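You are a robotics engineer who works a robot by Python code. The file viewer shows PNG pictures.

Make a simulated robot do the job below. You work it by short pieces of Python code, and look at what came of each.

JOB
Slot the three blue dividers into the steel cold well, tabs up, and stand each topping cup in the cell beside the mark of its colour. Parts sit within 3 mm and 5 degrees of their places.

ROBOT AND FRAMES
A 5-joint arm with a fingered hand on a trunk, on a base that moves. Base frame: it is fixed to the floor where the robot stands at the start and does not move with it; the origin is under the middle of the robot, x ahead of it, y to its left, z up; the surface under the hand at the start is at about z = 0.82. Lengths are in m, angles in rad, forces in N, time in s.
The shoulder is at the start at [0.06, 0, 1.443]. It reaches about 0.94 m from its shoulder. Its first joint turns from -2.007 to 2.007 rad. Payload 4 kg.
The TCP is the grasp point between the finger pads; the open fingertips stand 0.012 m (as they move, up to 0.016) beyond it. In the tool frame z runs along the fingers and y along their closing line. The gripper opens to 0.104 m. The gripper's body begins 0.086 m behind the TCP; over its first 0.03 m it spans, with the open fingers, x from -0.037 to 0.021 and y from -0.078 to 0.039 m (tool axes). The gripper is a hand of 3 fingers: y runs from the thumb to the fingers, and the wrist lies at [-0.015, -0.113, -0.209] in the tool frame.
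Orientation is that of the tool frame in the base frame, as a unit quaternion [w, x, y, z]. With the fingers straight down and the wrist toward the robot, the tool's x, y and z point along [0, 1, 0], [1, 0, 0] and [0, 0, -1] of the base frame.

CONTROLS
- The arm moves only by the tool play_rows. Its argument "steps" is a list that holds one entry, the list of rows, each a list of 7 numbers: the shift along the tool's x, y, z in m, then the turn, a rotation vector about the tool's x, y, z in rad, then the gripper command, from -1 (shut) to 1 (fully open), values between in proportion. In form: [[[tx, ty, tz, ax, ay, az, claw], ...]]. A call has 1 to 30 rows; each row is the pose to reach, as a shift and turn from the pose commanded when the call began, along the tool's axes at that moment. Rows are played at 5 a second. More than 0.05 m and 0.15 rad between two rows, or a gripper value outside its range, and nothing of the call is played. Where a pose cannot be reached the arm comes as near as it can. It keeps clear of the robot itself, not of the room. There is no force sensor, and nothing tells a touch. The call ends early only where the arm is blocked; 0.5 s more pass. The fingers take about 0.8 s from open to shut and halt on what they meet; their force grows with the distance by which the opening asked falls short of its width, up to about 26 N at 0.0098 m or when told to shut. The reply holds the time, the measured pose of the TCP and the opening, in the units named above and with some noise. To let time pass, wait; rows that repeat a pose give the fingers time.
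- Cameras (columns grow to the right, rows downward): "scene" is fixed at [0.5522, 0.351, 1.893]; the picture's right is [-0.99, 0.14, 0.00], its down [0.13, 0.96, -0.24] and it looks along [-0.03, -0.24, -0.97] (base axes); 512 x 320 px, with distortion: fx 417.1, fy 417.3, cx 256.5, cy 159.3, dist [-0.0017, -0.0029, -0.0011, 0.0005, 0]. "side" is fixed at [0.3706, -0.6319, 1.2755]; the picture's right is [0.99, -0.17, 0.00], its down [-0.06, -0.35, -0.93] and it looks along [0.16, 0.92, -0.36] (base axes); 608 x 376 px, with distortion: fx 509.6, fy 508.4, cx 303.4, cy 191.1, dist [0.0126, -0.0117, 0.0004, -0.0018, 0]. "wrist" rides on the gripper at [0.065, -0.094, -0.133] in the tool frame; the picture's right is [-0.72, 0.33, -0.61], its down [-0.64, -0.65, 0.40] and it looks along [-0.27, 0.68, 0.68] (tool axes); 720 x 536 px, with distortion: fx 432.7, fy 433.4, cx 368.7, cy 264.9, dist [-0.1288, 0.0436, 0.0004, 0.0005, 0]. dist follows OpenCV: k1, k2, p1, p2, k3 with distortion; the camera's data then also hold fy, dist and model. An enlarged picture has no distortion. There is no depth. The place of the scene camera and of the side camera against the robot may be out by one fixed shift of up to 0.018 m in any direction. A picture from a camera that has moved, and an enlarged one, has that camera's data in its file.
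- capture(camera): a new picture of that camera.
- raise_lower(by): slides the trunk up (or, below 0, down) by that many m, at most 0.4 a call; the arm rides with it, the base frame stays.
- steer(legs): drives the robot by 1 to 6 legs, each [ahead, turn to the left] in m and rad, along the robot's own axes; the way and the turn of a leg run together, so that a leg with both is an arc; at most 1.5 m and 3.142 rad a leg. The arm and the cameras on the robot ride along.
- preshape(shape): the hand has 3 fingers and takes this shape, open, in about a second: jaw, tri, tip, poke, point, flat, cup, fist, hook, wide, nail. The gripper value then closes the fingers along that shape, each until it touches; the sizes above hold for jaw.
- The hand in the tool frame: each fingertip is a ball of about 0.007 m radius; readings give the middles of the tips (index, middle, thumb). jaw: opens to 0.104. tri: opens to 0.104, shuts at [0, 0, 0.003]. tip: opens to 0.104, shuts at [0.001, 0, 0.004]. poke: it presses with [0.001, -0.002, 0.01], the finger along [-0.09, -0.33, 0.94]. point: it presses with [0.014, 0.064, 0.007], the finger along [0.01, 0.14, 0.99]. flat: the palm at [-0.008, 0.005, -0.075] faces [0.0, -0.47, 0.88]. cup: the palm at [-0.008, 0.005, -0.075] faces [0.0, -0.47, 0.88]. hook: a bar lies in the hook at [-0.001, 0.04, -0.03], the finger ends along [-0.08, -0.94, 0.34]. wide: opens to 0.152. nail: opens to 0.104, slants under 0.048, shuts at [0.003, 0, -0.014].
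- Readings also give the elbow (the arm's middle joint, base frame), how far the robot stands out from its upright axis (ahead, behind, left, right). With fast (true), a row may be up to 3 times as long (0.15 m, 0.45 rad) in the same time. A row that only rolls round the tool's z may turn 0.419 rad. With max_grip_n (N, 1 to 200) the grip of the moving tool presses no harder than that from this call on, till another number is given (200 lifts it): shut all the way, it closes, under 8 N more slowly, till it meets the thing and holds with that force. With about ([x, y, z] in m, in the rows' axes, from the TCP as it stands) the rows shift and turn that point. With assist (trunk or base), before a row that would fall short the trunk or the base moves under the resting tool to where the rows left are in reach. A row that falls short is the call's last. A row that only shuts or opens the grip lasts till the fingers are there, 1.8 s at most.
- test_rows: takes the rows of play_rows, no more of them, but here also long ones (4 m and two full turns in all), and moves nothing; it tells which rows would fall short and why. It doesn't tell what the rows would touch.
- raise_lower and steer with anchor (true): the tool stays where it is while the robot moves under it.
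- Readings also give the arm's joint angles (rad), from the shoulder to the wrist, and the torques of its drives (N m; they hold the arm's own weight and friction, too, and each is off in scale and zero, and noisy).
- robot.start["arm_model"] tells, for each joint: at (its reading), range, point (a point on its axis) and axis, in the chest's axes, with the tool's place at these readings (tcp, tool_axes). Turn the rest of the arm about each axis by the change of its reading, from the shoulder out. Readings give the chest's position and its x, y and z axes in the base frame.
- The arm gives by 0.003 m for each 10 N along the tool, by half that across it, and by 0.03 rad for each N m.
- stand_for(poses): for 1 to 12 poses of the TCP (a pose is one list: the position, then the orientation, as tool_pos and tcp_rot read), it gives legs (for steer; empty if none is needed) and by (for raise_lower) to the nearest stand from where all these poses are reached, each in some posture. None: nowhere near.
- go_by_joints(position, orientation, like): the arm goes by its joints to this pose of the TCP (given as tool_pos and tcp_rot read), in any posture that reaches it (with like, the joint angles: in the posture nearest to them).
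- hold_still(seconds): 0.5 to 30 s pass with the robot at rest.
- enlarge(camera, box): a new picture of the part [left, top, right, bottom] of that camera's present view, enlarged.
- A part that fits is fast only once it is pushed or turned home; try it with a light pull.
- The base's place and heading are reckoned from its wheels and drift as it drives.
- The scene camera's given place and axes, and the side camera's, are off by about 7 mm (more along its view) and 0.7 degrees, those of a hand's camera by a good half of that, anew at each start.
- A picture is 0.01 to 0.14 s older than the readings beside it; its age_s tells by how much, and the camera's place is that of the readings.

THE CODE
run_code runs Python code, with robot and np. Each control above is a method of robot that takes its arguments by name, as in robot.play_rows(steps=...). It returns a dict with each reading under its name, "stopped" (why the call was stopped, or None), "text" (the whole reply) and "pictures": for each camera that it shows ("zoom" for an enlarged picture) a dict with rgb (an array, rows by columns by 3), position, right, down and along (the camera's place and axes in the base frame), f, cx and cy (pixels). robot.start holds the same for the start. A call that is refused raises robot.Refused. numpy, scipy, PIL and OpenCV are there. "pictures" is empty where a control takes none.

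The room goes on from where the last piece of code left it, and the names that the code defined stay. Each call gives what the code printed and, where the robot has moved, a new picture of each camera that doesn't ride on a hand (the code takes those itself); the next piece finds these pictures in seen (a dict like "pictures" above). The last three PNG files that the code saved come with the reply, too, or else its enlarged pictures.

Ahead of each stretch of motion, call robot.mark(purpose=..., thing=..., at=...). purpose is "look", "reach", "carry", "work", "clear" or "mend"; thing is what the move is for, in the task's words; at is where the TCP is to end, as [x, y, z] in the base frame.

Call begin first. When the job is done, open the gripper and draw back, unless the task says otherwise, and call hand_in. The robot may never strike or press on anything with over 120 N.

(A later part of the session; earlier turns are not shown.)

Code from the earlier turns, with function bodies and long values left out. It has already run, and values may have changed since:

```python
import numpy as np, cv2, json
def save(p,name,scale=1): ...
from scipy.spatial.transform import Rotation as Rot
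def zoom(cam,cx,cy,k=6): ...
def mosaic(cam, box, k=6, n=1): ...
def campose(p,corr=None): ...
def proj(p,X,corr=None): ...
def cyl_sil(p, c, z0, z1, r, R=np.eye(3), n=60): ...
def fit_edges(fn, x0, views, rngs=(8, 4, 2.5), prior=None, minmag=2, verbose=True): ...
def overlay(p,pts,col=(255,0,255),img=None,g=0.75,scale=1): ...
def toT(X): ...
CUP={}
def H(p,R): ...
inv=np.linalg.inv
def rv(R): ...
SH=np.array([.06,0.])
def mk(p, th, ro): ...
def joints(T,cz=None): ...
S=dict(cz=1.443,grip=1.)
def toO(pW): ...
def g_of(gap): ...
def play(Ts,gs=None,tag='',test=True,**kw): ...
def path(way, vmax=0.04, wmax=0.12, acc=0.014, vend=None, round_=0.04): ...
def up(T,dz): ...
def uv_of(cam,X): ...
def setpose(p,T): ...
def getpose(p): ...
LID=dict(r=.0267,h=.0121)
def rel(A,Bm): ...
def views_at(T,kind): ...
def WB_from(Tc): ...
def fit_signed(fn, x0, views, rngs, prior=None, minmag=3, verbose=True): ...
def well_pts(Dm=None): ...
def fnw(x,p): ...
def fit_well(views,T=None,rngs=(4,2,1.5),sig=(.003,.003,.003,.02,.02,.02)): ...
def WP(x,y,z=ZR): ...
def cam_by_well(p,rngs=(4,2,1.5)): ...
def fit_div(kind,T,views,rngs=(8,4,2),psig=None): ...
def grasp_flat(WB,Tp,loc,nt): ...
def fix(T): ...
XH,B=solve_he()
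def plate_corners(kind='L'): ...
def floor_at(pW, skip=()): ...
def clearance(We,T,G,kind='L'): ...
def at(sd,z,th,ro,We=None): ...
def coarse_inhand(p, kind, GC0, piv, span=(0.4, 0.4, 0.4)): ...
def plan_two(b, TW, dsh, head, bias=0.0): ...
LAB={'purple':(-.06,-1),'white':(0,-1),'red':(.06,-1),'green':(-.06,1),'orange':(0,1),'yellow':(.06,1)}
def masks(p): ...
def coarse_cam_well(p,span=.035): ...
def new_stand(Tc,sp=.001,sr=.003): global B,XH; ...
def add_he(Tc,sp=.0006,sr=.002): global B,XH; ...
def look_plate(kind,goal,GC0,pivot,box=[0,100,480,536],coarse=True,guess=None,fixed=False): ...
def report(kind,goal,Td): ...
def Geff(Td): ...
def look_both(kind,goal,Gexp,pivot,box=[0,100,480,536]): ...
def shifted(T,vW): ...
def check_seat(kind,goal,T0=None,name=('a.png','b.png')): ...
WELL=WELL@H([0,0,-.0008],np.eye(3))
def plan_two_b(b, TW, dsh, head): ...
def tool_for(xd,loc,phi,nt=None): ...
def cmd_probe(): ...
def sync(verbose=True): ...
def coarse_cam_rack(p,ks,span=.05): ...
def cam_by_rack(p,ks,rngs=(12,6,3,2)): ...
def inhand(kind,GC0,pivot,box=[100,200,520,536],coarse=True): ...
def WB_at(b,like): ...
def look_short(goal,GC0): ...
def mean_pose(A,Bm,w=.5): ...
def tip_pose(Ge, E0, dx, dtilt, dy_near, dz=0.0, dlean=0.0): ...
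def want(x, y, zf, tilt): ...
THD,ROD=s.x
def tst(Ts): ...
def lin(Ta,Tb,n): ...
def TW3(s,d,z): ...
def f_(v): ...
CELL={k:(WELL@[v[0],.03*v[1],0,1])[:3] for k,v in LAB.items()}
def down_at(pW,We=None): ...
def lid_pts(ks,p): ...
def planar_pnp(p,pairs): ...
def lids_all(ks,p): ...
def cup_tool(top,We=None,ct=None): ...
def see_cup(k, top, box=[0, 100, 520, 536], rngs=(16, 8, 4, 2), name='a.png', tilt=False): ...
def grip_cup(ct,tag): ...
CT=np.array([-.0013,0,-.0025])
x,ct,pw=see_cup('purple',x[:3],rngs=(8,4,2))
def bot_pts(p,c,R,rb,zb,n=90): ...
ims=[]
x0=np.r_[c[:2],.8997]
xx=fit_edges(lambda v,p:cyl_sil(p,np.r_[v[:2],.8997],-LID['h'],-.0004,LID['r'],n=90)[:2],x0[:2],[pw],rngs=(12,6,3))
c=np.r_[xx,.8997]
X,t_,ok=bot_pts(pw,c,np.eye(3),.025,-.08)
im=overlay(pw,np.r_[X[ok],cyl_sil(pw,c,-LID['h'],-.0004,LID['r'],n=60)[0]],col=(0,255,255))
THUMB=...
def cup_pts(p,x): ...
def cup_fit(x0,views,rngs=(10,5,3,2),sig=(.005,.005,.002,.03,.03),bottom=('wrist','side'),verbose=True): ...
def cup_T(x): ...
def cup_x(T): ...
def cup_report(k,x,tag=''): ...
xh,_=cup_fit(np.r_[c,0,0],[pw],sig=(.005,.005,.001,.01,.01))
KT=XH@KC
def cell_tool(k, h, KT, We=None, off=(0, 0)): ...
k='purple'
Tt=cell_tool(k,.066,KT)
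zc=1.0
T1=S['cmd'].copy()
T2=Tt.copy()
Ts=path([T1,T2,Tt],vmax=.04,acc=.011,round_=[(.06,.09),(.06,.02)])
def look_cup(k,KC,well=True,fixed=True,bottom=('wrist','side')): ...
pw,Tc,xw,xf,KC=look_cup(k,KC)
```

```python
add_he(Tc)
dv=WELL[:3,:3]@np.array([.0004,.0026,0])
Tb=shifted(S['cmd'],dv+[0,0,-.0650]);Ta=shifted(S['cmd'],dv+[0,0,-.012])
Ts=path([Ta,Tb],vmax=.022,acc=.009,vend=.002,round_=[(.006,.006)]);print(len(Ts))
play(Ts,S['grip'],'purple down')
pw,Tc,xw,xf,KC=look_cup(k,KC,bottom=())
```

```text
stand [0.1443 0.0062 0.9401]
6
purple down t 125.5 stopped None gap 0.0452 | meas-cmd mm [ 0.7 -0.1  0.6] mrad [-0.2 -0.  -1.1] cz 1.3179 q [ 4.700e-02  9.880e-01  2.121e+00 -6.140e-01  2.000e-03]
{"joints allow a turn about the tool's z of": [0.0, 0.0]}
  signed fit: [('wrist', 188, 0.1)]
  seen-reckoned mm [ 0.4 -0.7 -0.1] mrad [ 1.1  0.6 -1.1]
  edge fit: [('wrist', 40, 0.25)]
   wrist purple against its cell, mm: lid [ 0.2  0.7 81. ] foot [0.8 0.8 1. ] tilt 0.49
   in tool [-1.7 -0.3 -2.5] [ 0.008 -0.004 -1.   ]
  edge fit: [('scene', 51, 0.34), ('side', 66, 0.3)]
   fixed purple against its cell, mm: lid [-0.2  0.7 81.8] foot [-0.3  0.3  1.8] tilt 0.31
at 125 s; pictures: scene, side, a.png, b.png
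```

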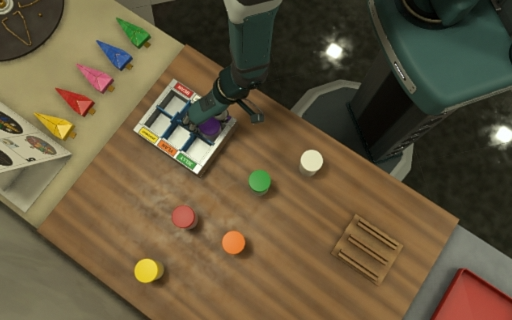

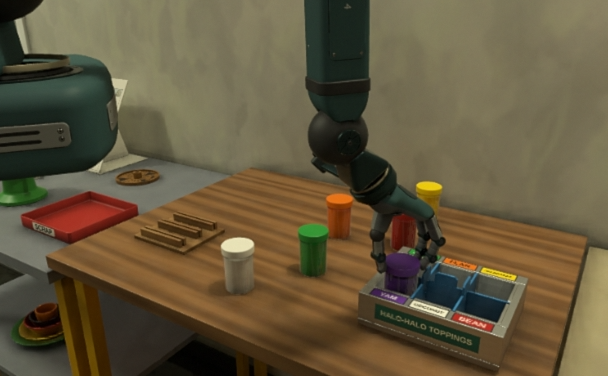

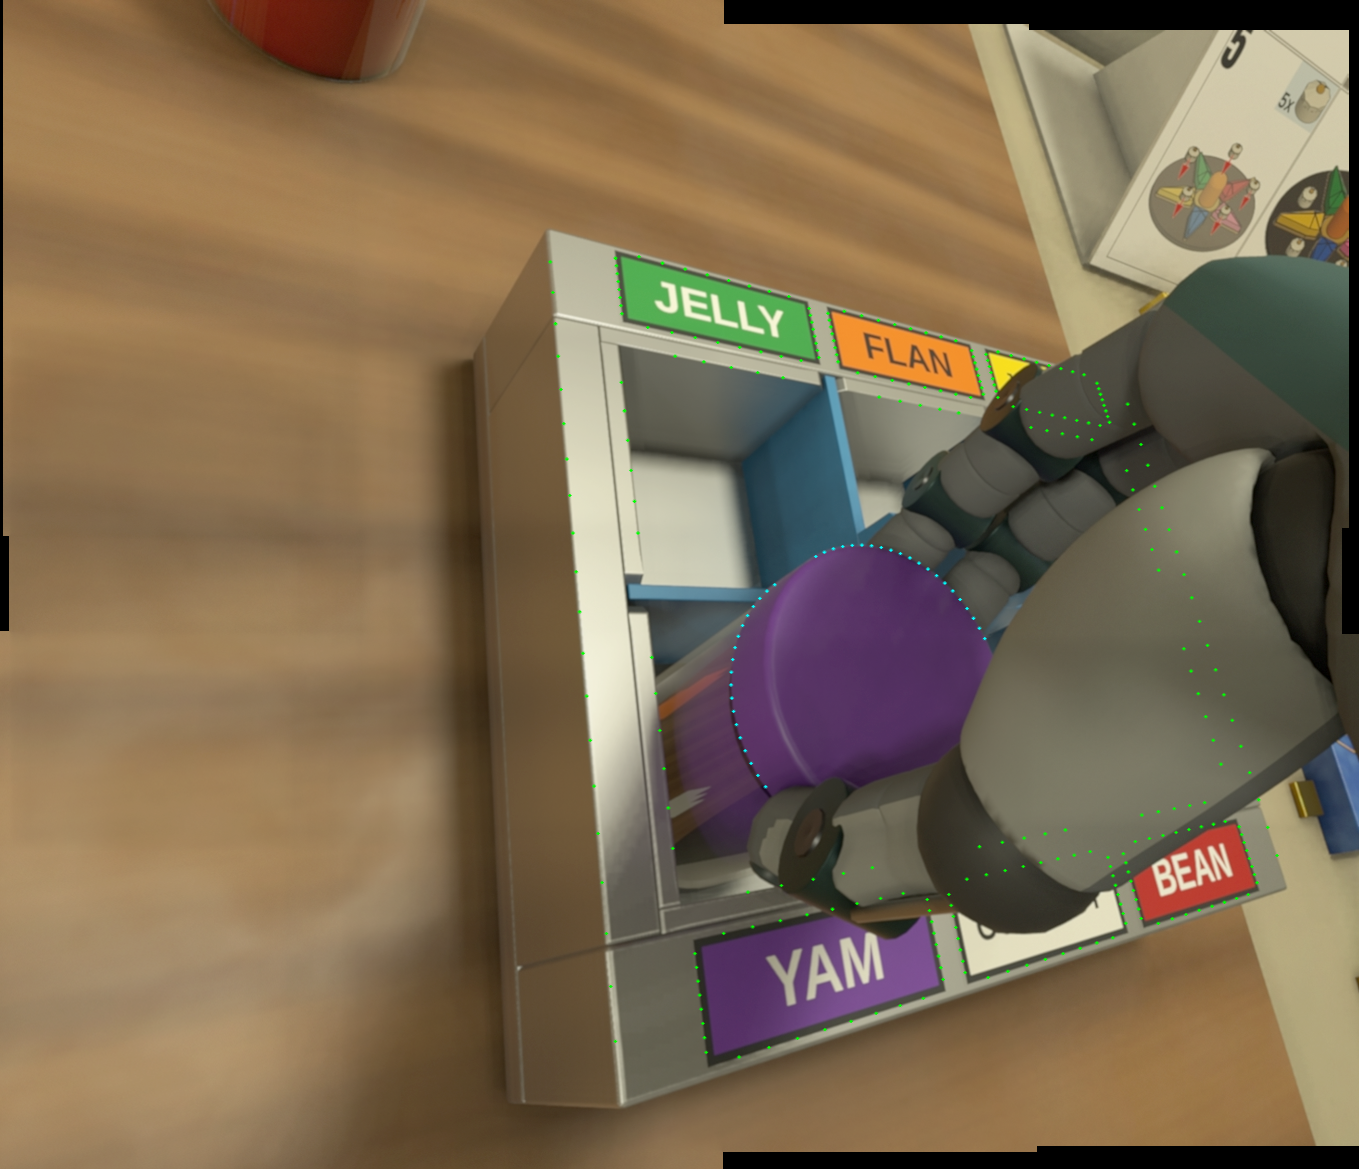

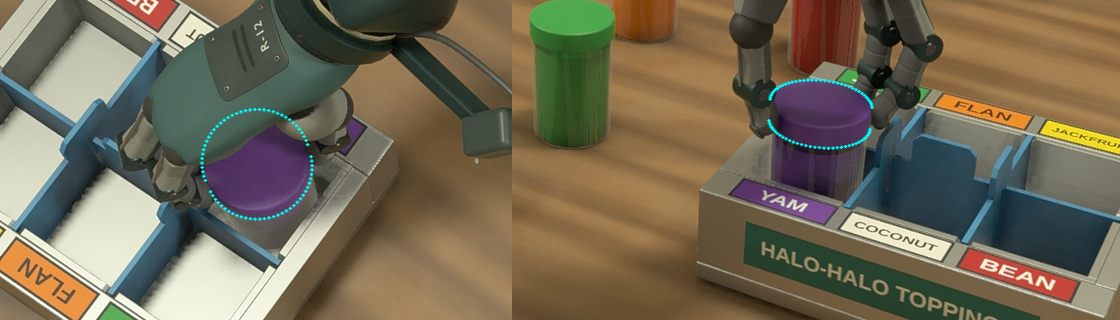

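```python
add_he(Tc)
NOW={k_:c_[:3].copy() for k_,c_ in CUP.items()}
NOW['purple']=CELL['purple']+[0,0,.08]
def tips_at(g):
    gap=(g+1)/2*.104;y=max(gap/2+.007,.03)
    return np.array([[.006,y,.004],[-.011,y,.004],[0,-y,.003]])
def dense(Ts,gs,T0=None,g0=None):
    out=[];A=S['cmd'] if T0 is None else T0;ga=S['grip'] if g0 is None else g0
    for T,g in zip(Ts,gs):
        for t_ in(.25,.5,.75,1): out.append((mean_pose(A,T,t_),ga+(g-ga)*t_))
        A,ga=T,g
    return out
def d_cup(p,top,r=.0267):
    dr=np.linalg.norm(p[:2]-top[:2])-r;dz=p[2]-top[2]
    return np.hypot(max(dr,0),max(dz,0)) if max(dr,dz)>0 else max(dr,dz)
def check(Ts,gs,held=None,T0=None,g0=None):
    # least room of the fingertips, and of the held cup, to each cup
    res={}
    for T,g in dense(Ts,gs,T0,g0):
        A=S['WB']@T
        for k_,top in NOW.items():
            if k_==held: continue
            d=min(d_cup(p_,top)-.007 for p_ in tips_at(g)@A[:3,:3].T+A[:3,3])
            if held: d=min(d,d_cup((A@[-.0015,0,.0775,1])[:3],top,.052))
            res[k_]=min(res.get(k_,9),d)
    print('  room mm',{k_:round(v*1e3,1) for k_,v in res.items() if v<.04},'| q3 max',round(max(joints(T)[0][2] for T in Ts),3),'D max',round(max(joints(T)[1] for T in Ts),3),'rows',len(Ts))
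def polar(T,daz=0,dr=0,z=None):
    d=T[:2,3]-SH;a=np.arctan2(d[1],d[0])+daz;r_=np.linalg.norm(d)+dr
    return mk([SH[0]+r_*np.cos(a),SH[1]+r_*np.sin(a),T[2,3] if z is None else z],THD,ROD)
def path_from(T0,way,**kw):
    keep=S['cmd'];S['cmd']=T0
    try: return path(way,**kw)
    finally: S['cmd']=keep
Tset=shifted(S['cmd'],WELL[:3,:3]@[0,-.0004,-.0015])
Tg=cup_tool(NOW['white']);print(Tg[:3,3],joints(Tg))
way=[up(Tset,.042),polar(Tg,-.14,.022,Tg[2,3]+.034),up(Tg,.005)]
Tp=path_from(Tset,way,vmax=.04,acc=.013,round_=[(.02,.05),(.04,.03)])
n=len(Tp);gs=list(g_of(.061)+(g_of(.078)-g_of(.061))*np.clip((np.arange(1,n+1)-2)/3,0,1))
check(Tp,gs,T0=Tset,g0=g_of(.061))
```

```text
stand [0.1443 0.0061 0.9397]
[0.31755661 0.16135254 0.89962838] (array([-5.10016555e-01,  1.09061556e+00,  2.52393588e+00, -1.11850042e+00,
       -9.08626751e-05]), np.float64(0.2825559839668652))
  room mm {'white': np.float64(8.7), 'green': np.float64(24.4), 'purple': np.float64(3.7)} | q3 max 2.543 D max 0.399 rows 11
at 125 s; pictures: none, as the robot has not moved
```

```python
def set_down(Tset,k):
    robot.mark(purpose='clear',thing=k+' topping cup',at=toO((S['WB']@Tset)[:3,3]+[0,0,.04]))
    play([Tset,Tset,Tset],[S['grip'],g_of(.050),g_of(.061)],'set '+k)
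def placed(ks):
    out={}
    sc_=mosaic('scene',[128,70,243,180]);si_=mosaic('side',[350,200,534,350])
    Tw=fit_well([sc_,si_]);print('  well',rel(WELL,Tw));ims=[None,None]
    for k_ in ks:
        x,pts_=cup_fit(np.r_[NOW[k_]+[.0005,0,0],0,0],[sc_,si_],rngs=(8,4,2),sig=(.004,.004,.001,.002,.002),bottom=(),verbose=False)
        ims=[overlay(p_,X_,col=(0,255,255),img=im_) for p_,X_,im_ in zip((sc_,si_),pts_,ims)]
        x[:3]=(WELL@inv(Tw)@np.r_[x[:3],1])[:3];cup_report(k_,x,'placed');NOW[k_]=x[:3].copy()
    return ims
set_down(Tset,'purple')
robot.mark(purpose='reach',thing='white topping cup',at=toO(NOW['white']))
play(Tp,gs,'at white')
x,ct,pw=see_cup('white',NOW['white'])
ims=placed(['purple']);save({'rgb':ims[0]},'b.png');save({'rgb':ims[1]},'c.png')
```

```text
set purple t 126.8 stopped None gap 0.0607 | meas-cmd mm [ 1.4 -2.3  1. ] mrad [-0.2 -0.  -2. ] cz 1.3178 q [ 0.049  0.995  2.119 -0.618  0.   ]
{"joints allow a turn about the tool's z of": [0.0, 0.0]}
at white t 129.4 stopped None gap 0.0772 | meas-cmd mm [ 0.9 -2.6 -0.3] mrad [-4.  -2.2  0.3] cz 1.3179 q [-0.506  1.073  2.534 -1.112 -0.007]
{"joints allow a turn about the tool's z of": [0.0, 0.0]}
  edge fit: [('wrist', 68, 0.21)]
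  lid seen-expected mm [ 0.7 -1.3  0.5] in tool mm [ 0.6 -0.7  1.6] tilt [-0.  0.]
  signed fit: [('scene', 279, 0.47), ('side', 250, 0.2)]
  well mm [ 0.42  0.3  -0.02] deg [-0.02 -0.01  0.01]
   placed purple against its cell, mm: lid [ 0.   0.1 81.8] foot [0.1 0.1 1.8] tilt 0.07
at 129 s; pictures: scene, side, a.png, b.png, c.png
```

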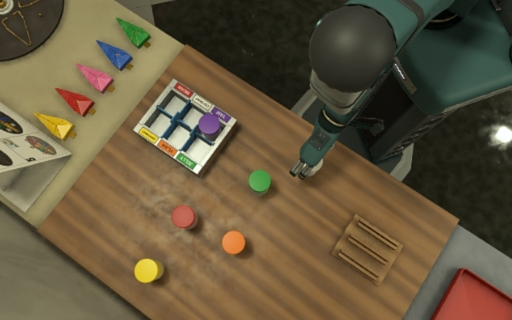

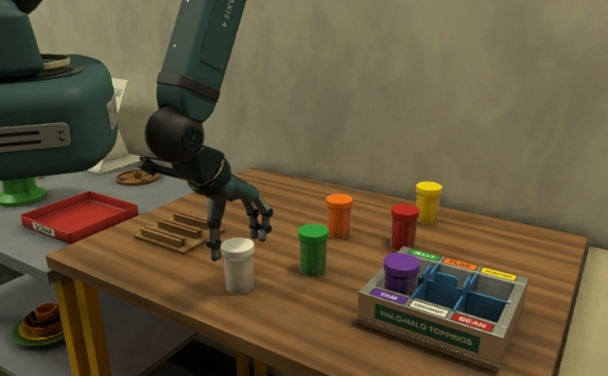

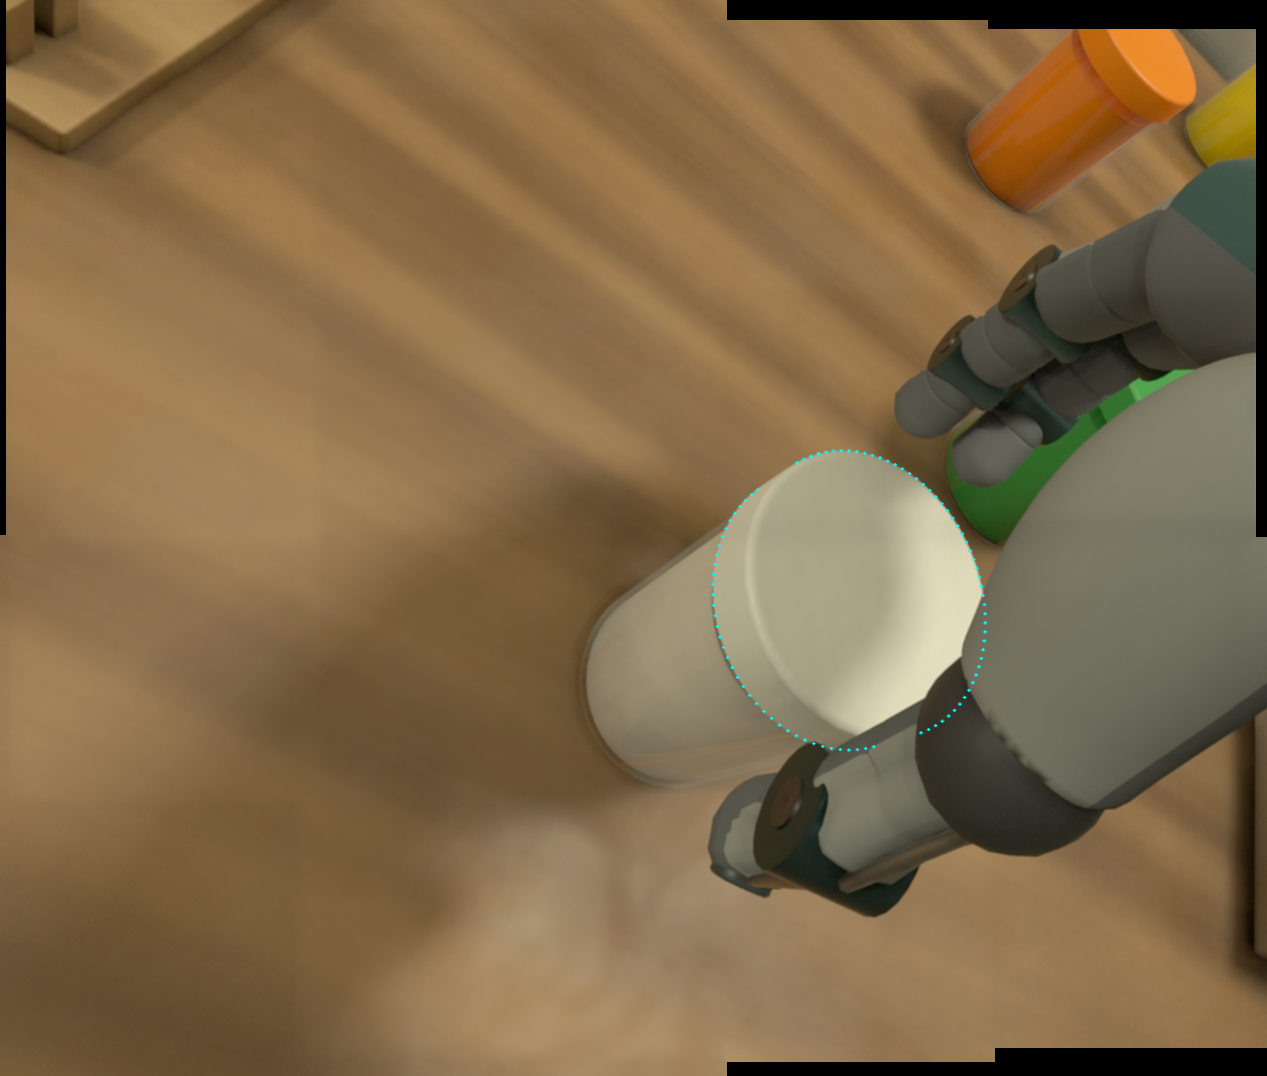

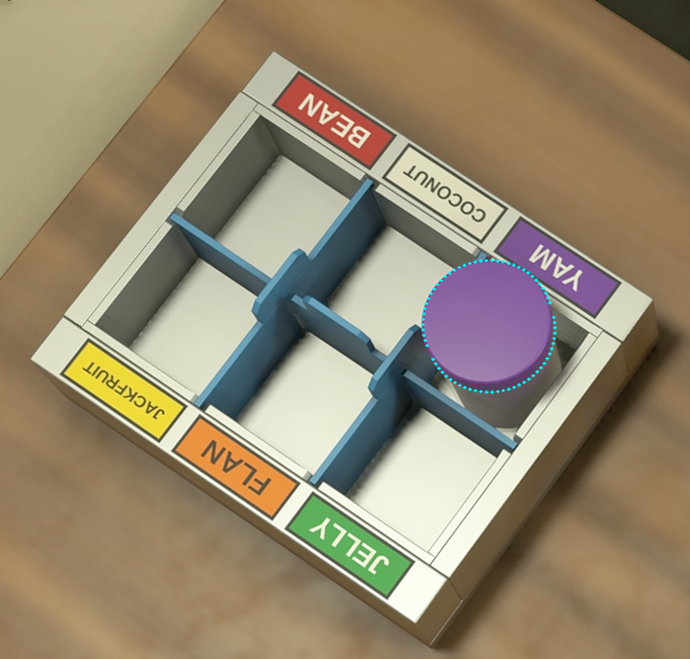

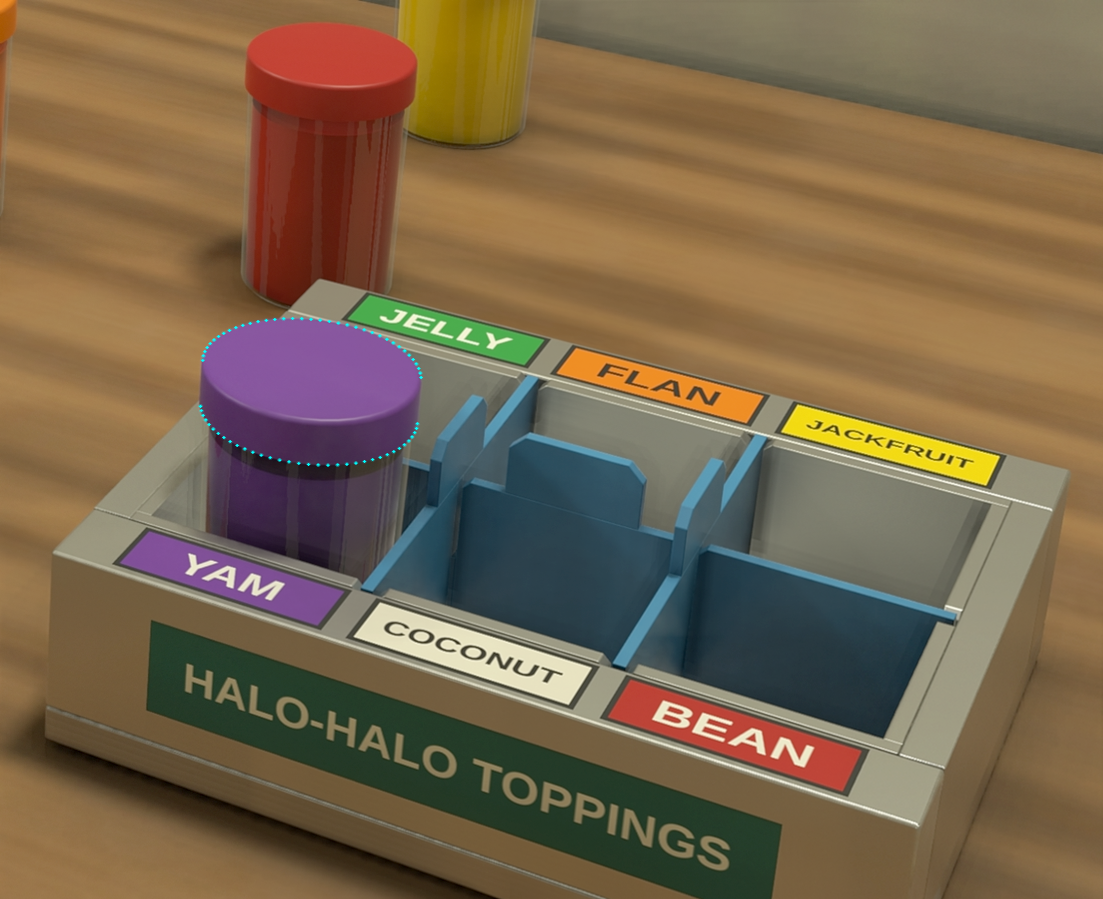

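```python
def held_pose(k,top):
    p=mosaic('wrist',[0,100,520,536],k=2.5);Tc_=getpose(setpose(p,S['WB']@S['meas']@XH))
    x0=cup_x(Tc_@inv(XH)@H([-.0017,0,CT[2]],np.diag([1.,-1,-1])))
    xh,pts_=cup_fit(x0,[p],sig=(.003,.003,.001,.01,.01));KC=inv(Tc_)@cup_T(xh);KT=XH@KC
    print('  in tool',(KT[:3,3]*1e3).round(1),KT[:3,2].round(3));save({'rgb':overlay(p,pts_[0],col=(0,255,255))},'a.png');return KC,KT
k='white'
grip_cup(ct,'grip white')
KC,KT=held_pose(k,NOW[k])
Tt=cell_tool(k,.067,KT);T0=S['cmd']
way=[polar(T0,0,.003,T0[2,3]+.012),polar(T0,-.14,.062,.985),polar(Tt,.13,-.045,1.018),polar(Tt,0,0,1.018),Tt]
Ts=path(way,vmax=.04,acc=.011,round_=[(.006,.02),(.04,.05),(.05,.03),(.035,.025)])
check(Ts,[S['grip']]*len(Ts),held=k);print(tst(Ts))
for T in Ts: print(toT((S['WB']@T)[:3,3]).round(3),end=' ')
```

```text
grip white t 131.4 stopped None gap 0.0427 | meas-cmd mm [ 0.1 -1.7  0.1] mrad [ 0.   0.  -4.1] cz 1.3179 q [-0.513  1.087  2.529 -1.119  0.   ]
{"joints allow a turn about the tool's z of": [0.0, 0.0]}
[[ 0.006   0.0303  0.0036]
 [-0.0111  0.031   0.004 ]
 [ 0.0001 -0.0299  0.003 ]]
  edge fit: [('wrist', 67, 0.25)]
  in tool [-2.7  1.2 -0.5] [ 0.01  -0.012 -1.   ]
  room mm {'green': np.float64(6.4), 'purple': np.float64(5.0)} | q3 max 2.552 D max 0.41 rows 14
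every row is in reach
fingertips at the last pose, as now bent (base frame): [[0.736, -0.024, 0.974], [0.737, -0.041, 0.974], [0.676, -0.031, 0.975]]
[0.201 0.359 0.908] [0.21  0.369 0.924] [0.225 0.385 0.946] [0.248 0.404 0.971] [0.28  0.418 0.987] [0.317 0.427 0.995] [0.355 0.432 1.001] [0.393 0.433 1.008] [0.431 0.431 1.013] [0.468 0.429 1.016] [0.499 0.427 1.014] [0.517 0.425 1.001] [0.519 0.425 0.985] [0.519 0.425 0.976]
at 131 s; pictures: scene, side, a.png
```

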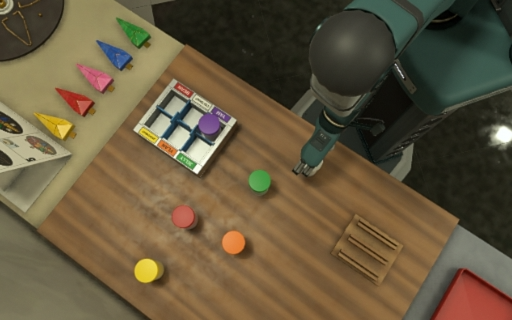

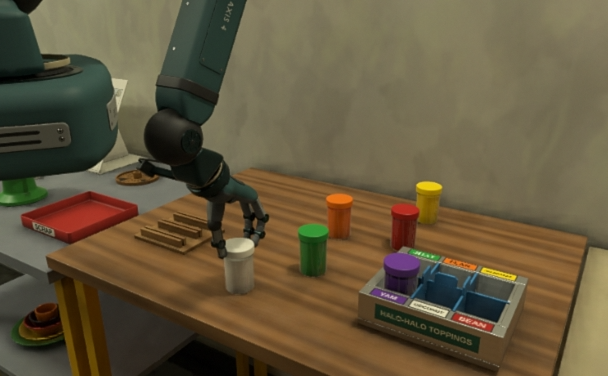

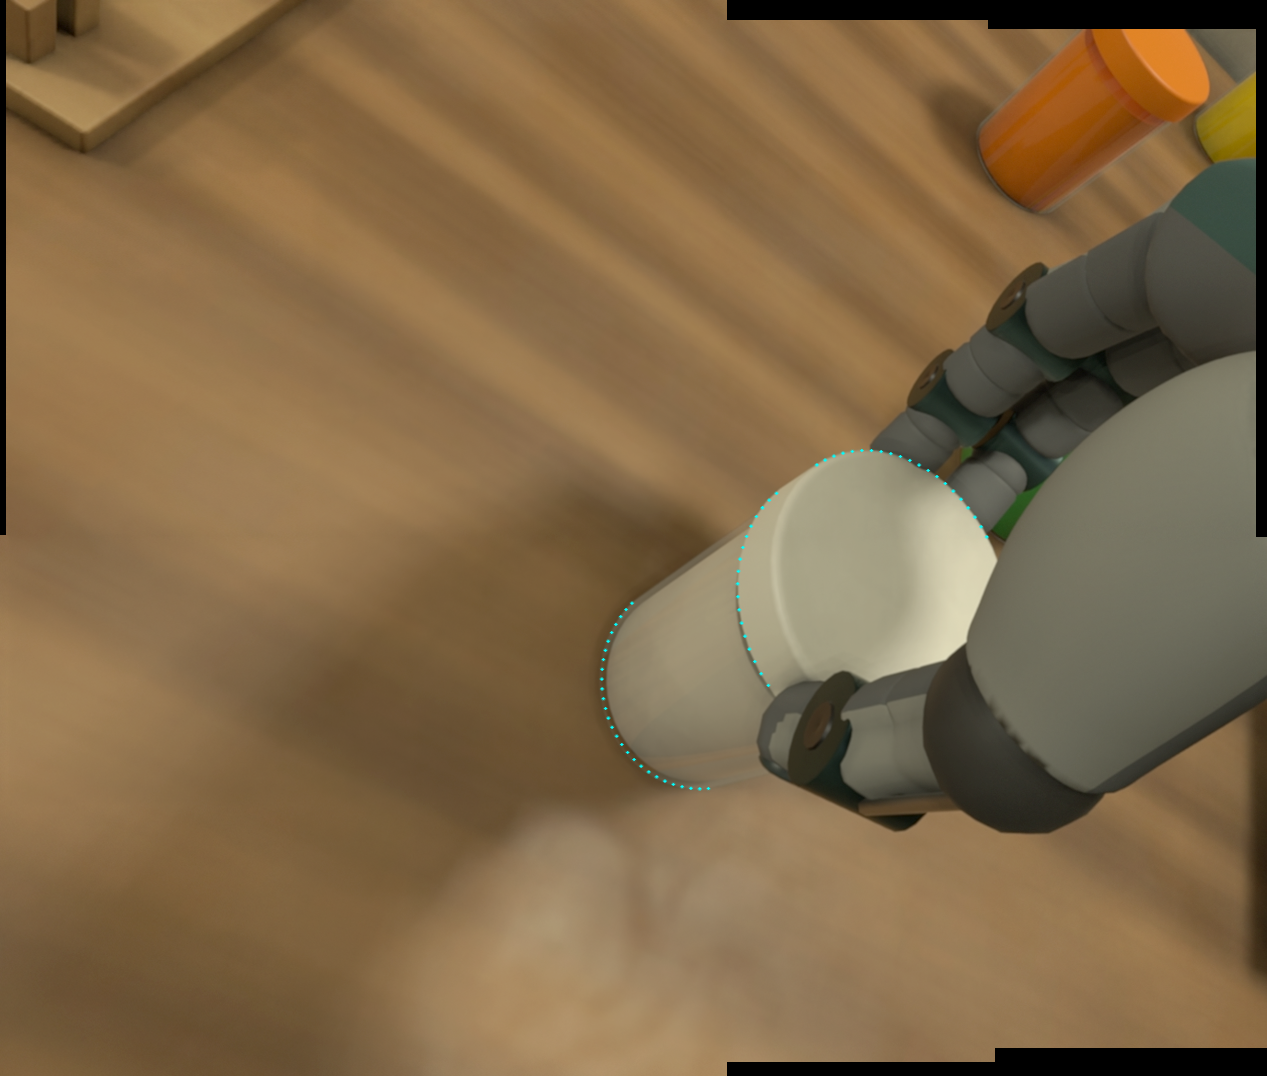

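```python
KN=H([-.002,.0002,-.002],np.diag([1.,-1,-1]))
Tt=cell_tool(k,.085,KN)
way=[polar(T0,0,.003,T0[2,3]+.012),polar(T0,-.30,.062,.988),polar(Tt,.14,-.05,1.018),polar(Tt,0,0,1.018),Tt]
Ts=path(way,vmax=.04,acc=.011,round_=[(.006,.02),(.04,.05),(.05,.03),(.03,.02)])
check(Ts,[S['grip']]*len(Ts),held=k)
robot.mark(purpose='carry',thing='white topping cup',at=toO(CELL[k]+[0,0,.079]))
play(Ts,S['grip'],'white over cell')
pw,Tc,xw,xf,KC=look_cup(k,KC)
```

```text
room mm {'green': np.float64(26.4), 'purple': np.float64(8.3)} | q3 max 2.555 D max 0.407 rows 13
white over cell t 134.4 stopped None gap 0.0453 | meas-cmd mm [0.1 0.4 0.4] mrad [-1.3  1.6  2.1] cz 1.3178 q [ 1.40e-01  7.64e-01  2.11e+00 -3.75e-01 -2.00e-03]
{"joints allow a turn about the tool's z of": [0.0, 0.0]}
  signed fit: [('wrist', 239, 0.11)]
  seen-reckoned mm [0.9 0.5 0.2] mrad [-0.1  1.9 -0.2]
  edge fit: [('wrist', 63, 0.47)]
   wrist white against its cell, mm: lid [  2.2   0.8 162.4] foot [ 2.3  3.5 82.4] tilt 1.94
   in tool [-3.1  1.3  1.2] [-0.022 -0.027 -0.999]
  edge fit: [('scene', 63, 0.39), ('side', 95, 0.49)]
   fixed white against its cell, mm: lid [  0.9   0.9 164.4] foot [-0.1  4.8 84.5] tilt 2.89
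at 134 s; pictures: scene, side, a.png, b.png
```

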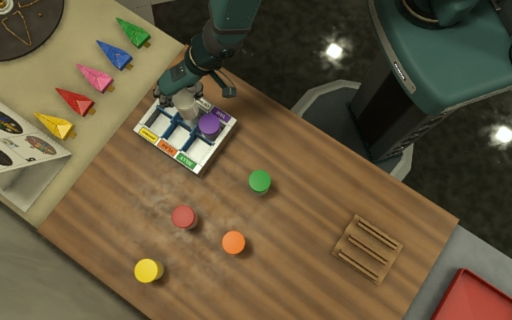

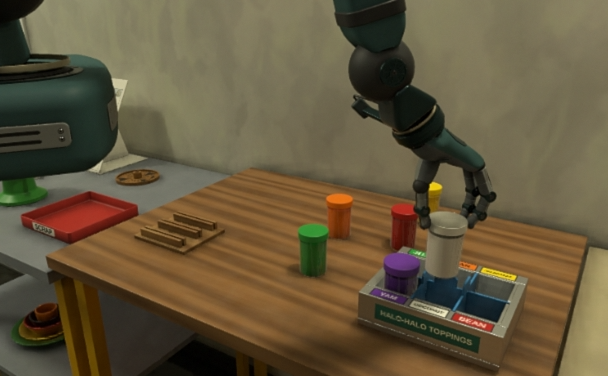

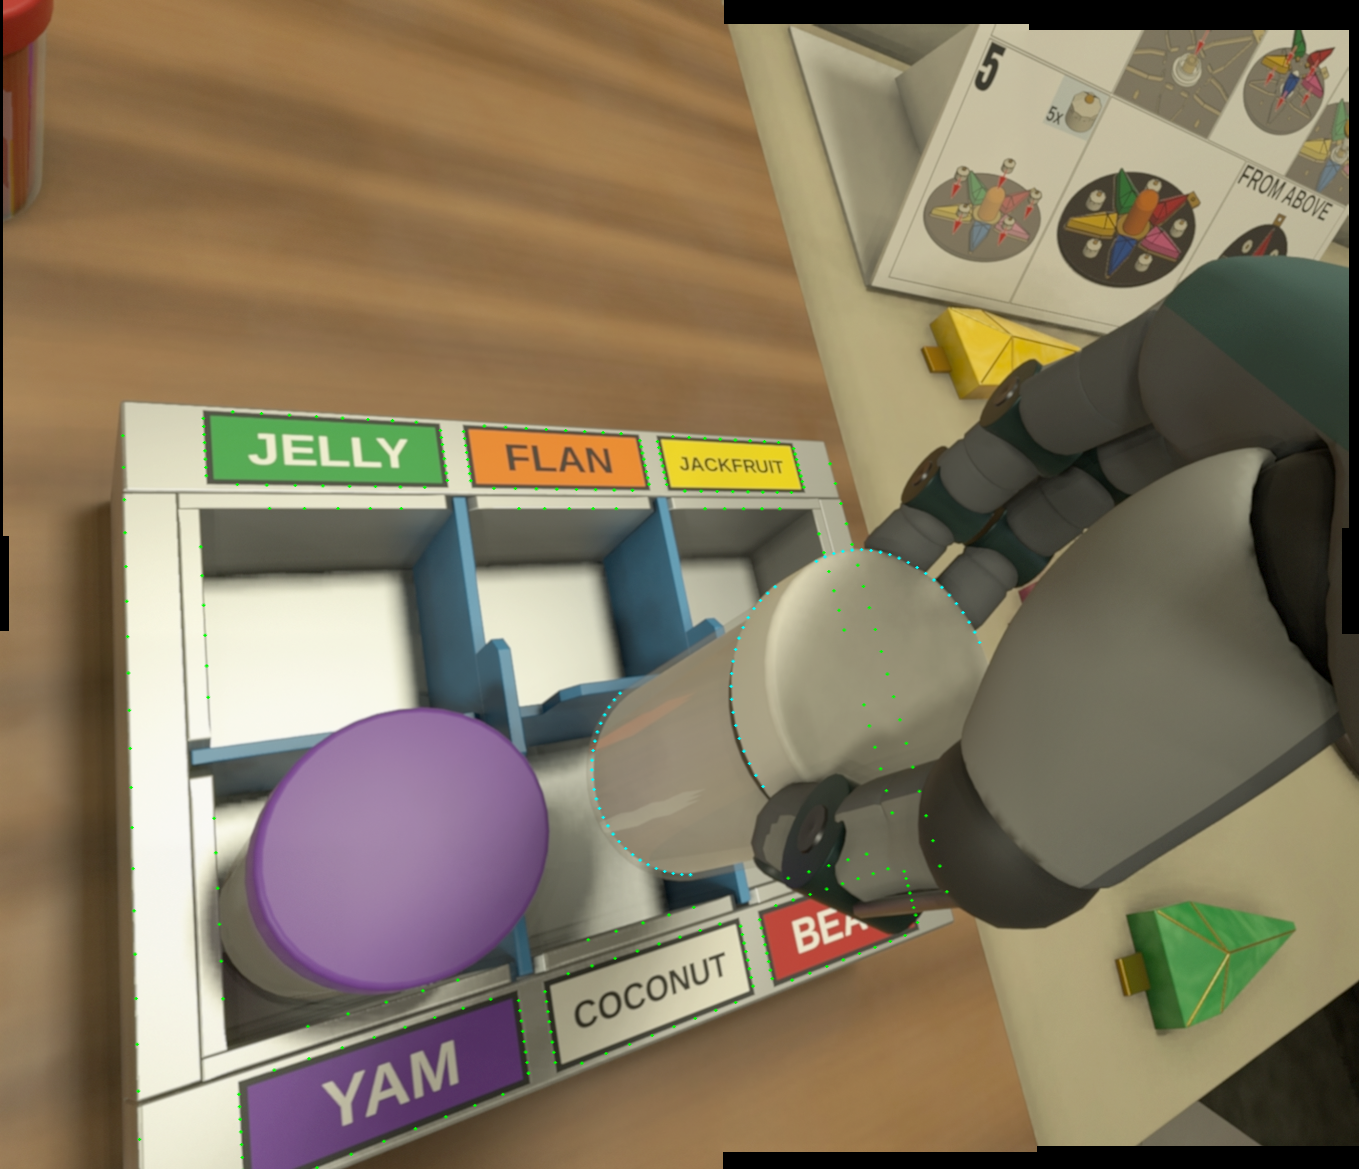

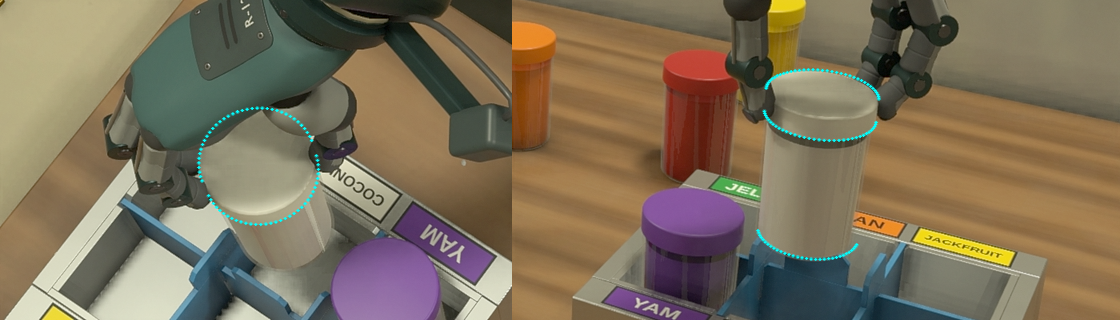

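```python
add_he(Tc)
def descend(k,dxy,dz):
    dv=WELL[:3,:3]@np.array([dxy[0],dxy[1],0])*1e-3
    Tb=shifted(S['cmd'],dv+[0,0,-dz*1e-3]);Ta=shifted(S['cmd'],dv+[0,0,-.016])
    Ts=path([Ta,Tb],vmax=.025,acc=.009,vend=.002,round_=[(.008,.008)])
    play(Ts,S['grip'],k+' down')
descend(k,(-1.0,-1.7),81.8)
pw,Tc,xw,xf,KC=look_cup(k,KC,bottom=())
```

```text
stand [0.1446 0.0062 0.9399]
white down t 135.9 stopped None gap 0.0453 | meas-cmd mm [-0.9 -0.9  0.1] mrad [-1.4  1.6  3.5] cz 1.3179 q [ 0.141  1.     2.012 -0.515 -0.003]
{"joints allow a turn about the tool's z of": [0.0, 0.0]}
  signed fit: [('wrist', 203, 0.07)]
  seen-reckoned mm [0.2 1.  0.5] mrad [-0.5 -0.3 -0.6]
  edge fit: [('wrist', 39, 0.23)]
   wrist white against its cell, mm: lid [ 1.  -1.8 80.7] foot [1.7 0.3 0.7] tilt 1.59
   in tool [-2.8  1.2  1.1] [-0.014 -0.025 -1.   ]
  edge fit: [('scene', 59, 0.64), ('side', 68, 0.22)]
   fixed white against its cell, mm: lid [-0.2 -2.5 82.7] foot [-1.8  0.5  2.7] tilt 2.43
at 136 s; pictures: scene, side, a.png, b.png
```

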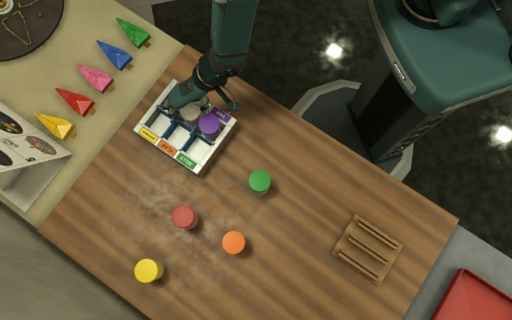

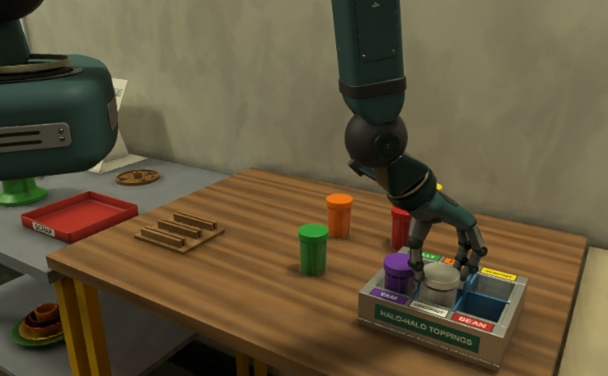

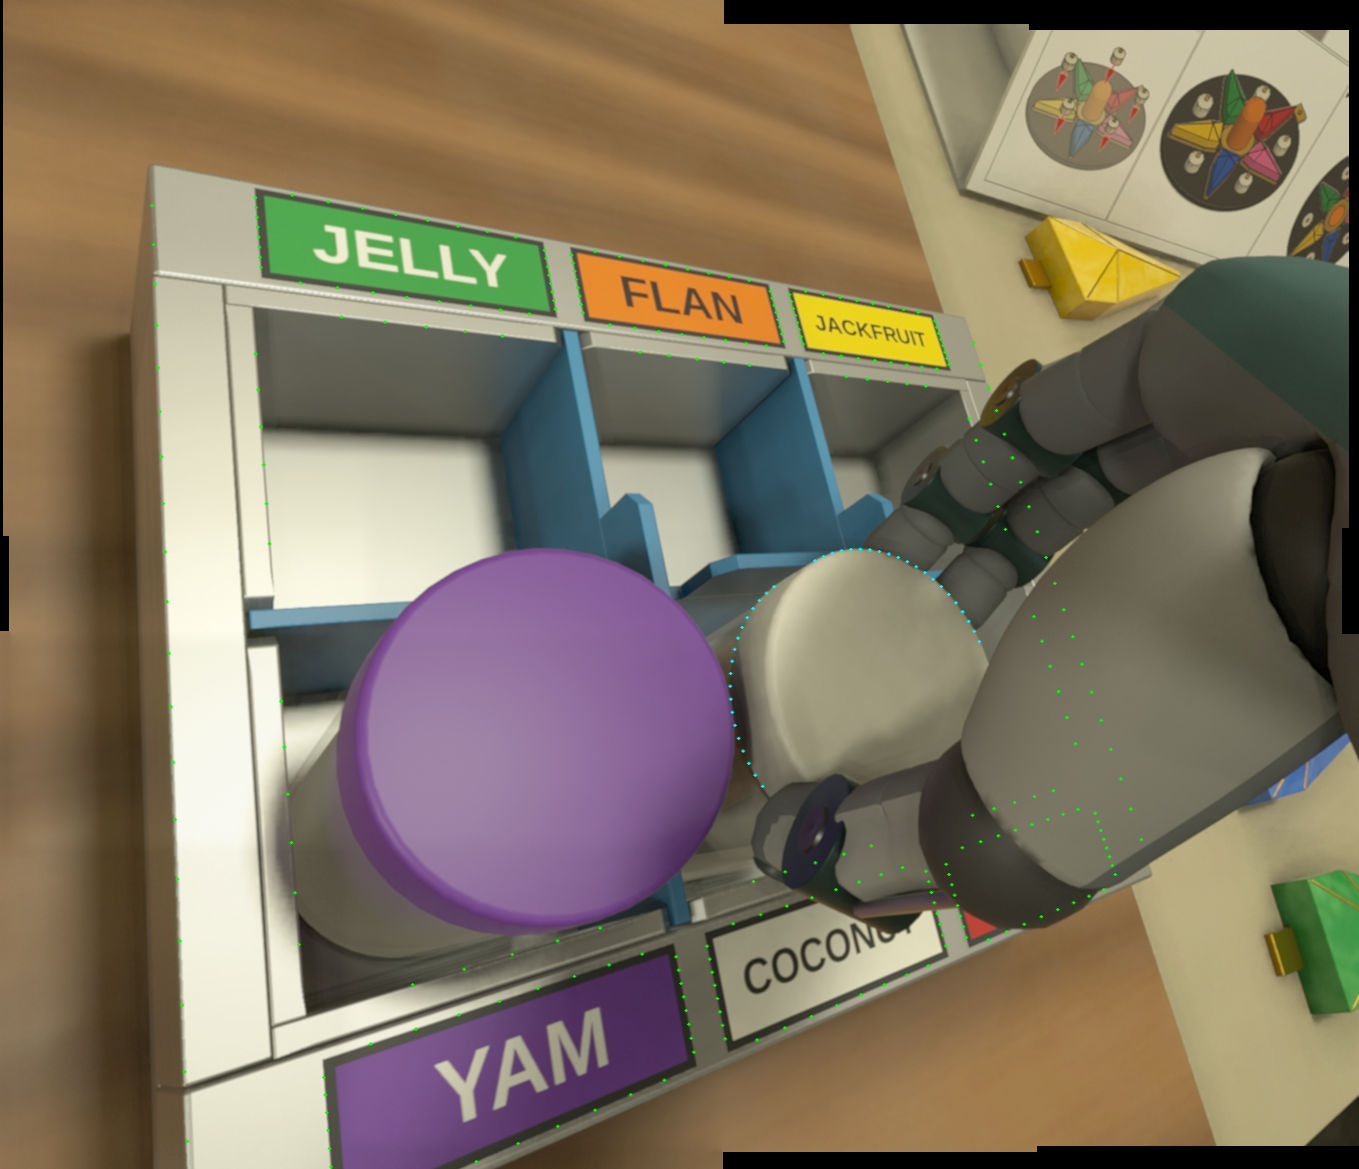

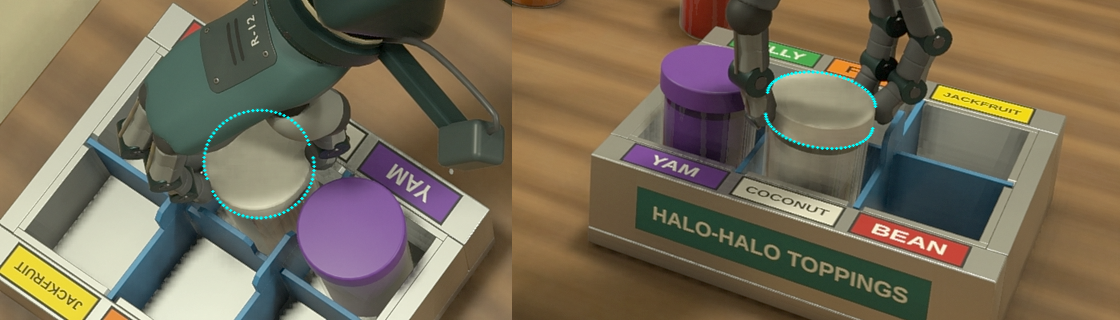

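```python
add_he(Tc)
def next_cup(k,kn,dxy,dz):
    Tset=shifted(S['cmd'],WELL[:3,:3]@np.array([dxy[0],dxy[1],-dz])*1e-3)
    NOW[k]=CELL[k]+[0,0,.0815]
    Tg=cup_tool(NOW[kn])
    Tp=path_from(Tset,[up(Tset,.044),up(Tg,.052),up(Tg,.005)],vmax=.042,acc=.013,round_=[(.02,.05),(.04,.03)])
    n=len(Tp);gs=list(g_of(.061)+(g_of(.078)-g_of(.061))*np.clip((np.arange(1,n+1)-2)/3,0,1))
    check(Tp,gs,T0=Tset,g0=g_of(.061))
    return Tset,Tp,gs
Tset,Tp,gs=next_cup('white','red',(0,.4),.8)
set_down(Tset,'white')
robot.mark(purpose='reach',thing='red topping cup',at=toO(NOW['red']))
play(Tp,gs,'at red')
x,ct,pw=see_cup('red',NOW['red'])
ims=placed(['purple','white']);save({'rgb':ims[0]},'b.png');save({'rgb':ims[1]},'c.png')
```

```text
stand [0.1448 0.0064 0.94  ]
  room mm {'white': np.float64(3.3), 'red': np.float64(12.3), 'purple': np.float64(7.8)} | q3 max 2.054 D max 0.549 rows 11
set white t 137.2 stopped None gap 0.0609 | meas-cmd mm [-0.6 -1.  -0.3] mrad [-1.4  1.6  3. ] cz 1.3178 q [ 0.141  1.002  2.011 -0.515 -0.003]
{"joints allow a turn about the tool's z of": [0.0, 0.0]}
at red t 139.9 stopped None gap 0.0786 | meas-cmd mm [-1.6 -1.3 -2.1] mrad [ 1.1  4.3 -2.7] cz 1.3179 q [-0.281  1.164  1.541 -0.208  0.002]
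{"joints allow a turn about the tool's z of": [0.0, 0.0]}
  edge fit: [('wrist', 64, 0.15)]
  lid seen-expected mm [ 0.1 -1.9  0.3] in tool mm [-1.3  0.2  0.1] tilt [-0.  0.]
  signed fit: [('scene', 194, 0.56), ('side', 251, 0.16)]
  well mm [ 0.41  0.29 -0.02] deg [-0.02 -0.03  0.01]
   placed purple against its cell, mm: lid [-0.  -0.  81.8] foot [ 0.1 -0.1  1.8] tilt 0.07
   placed white against its cell, mm: lid [-0.7 -2.1 81.8] foot [-0.6 -2.   1.8] tilt 0.06
at 140 s; pictures: scene, side, a.png, b.png, c.png
```

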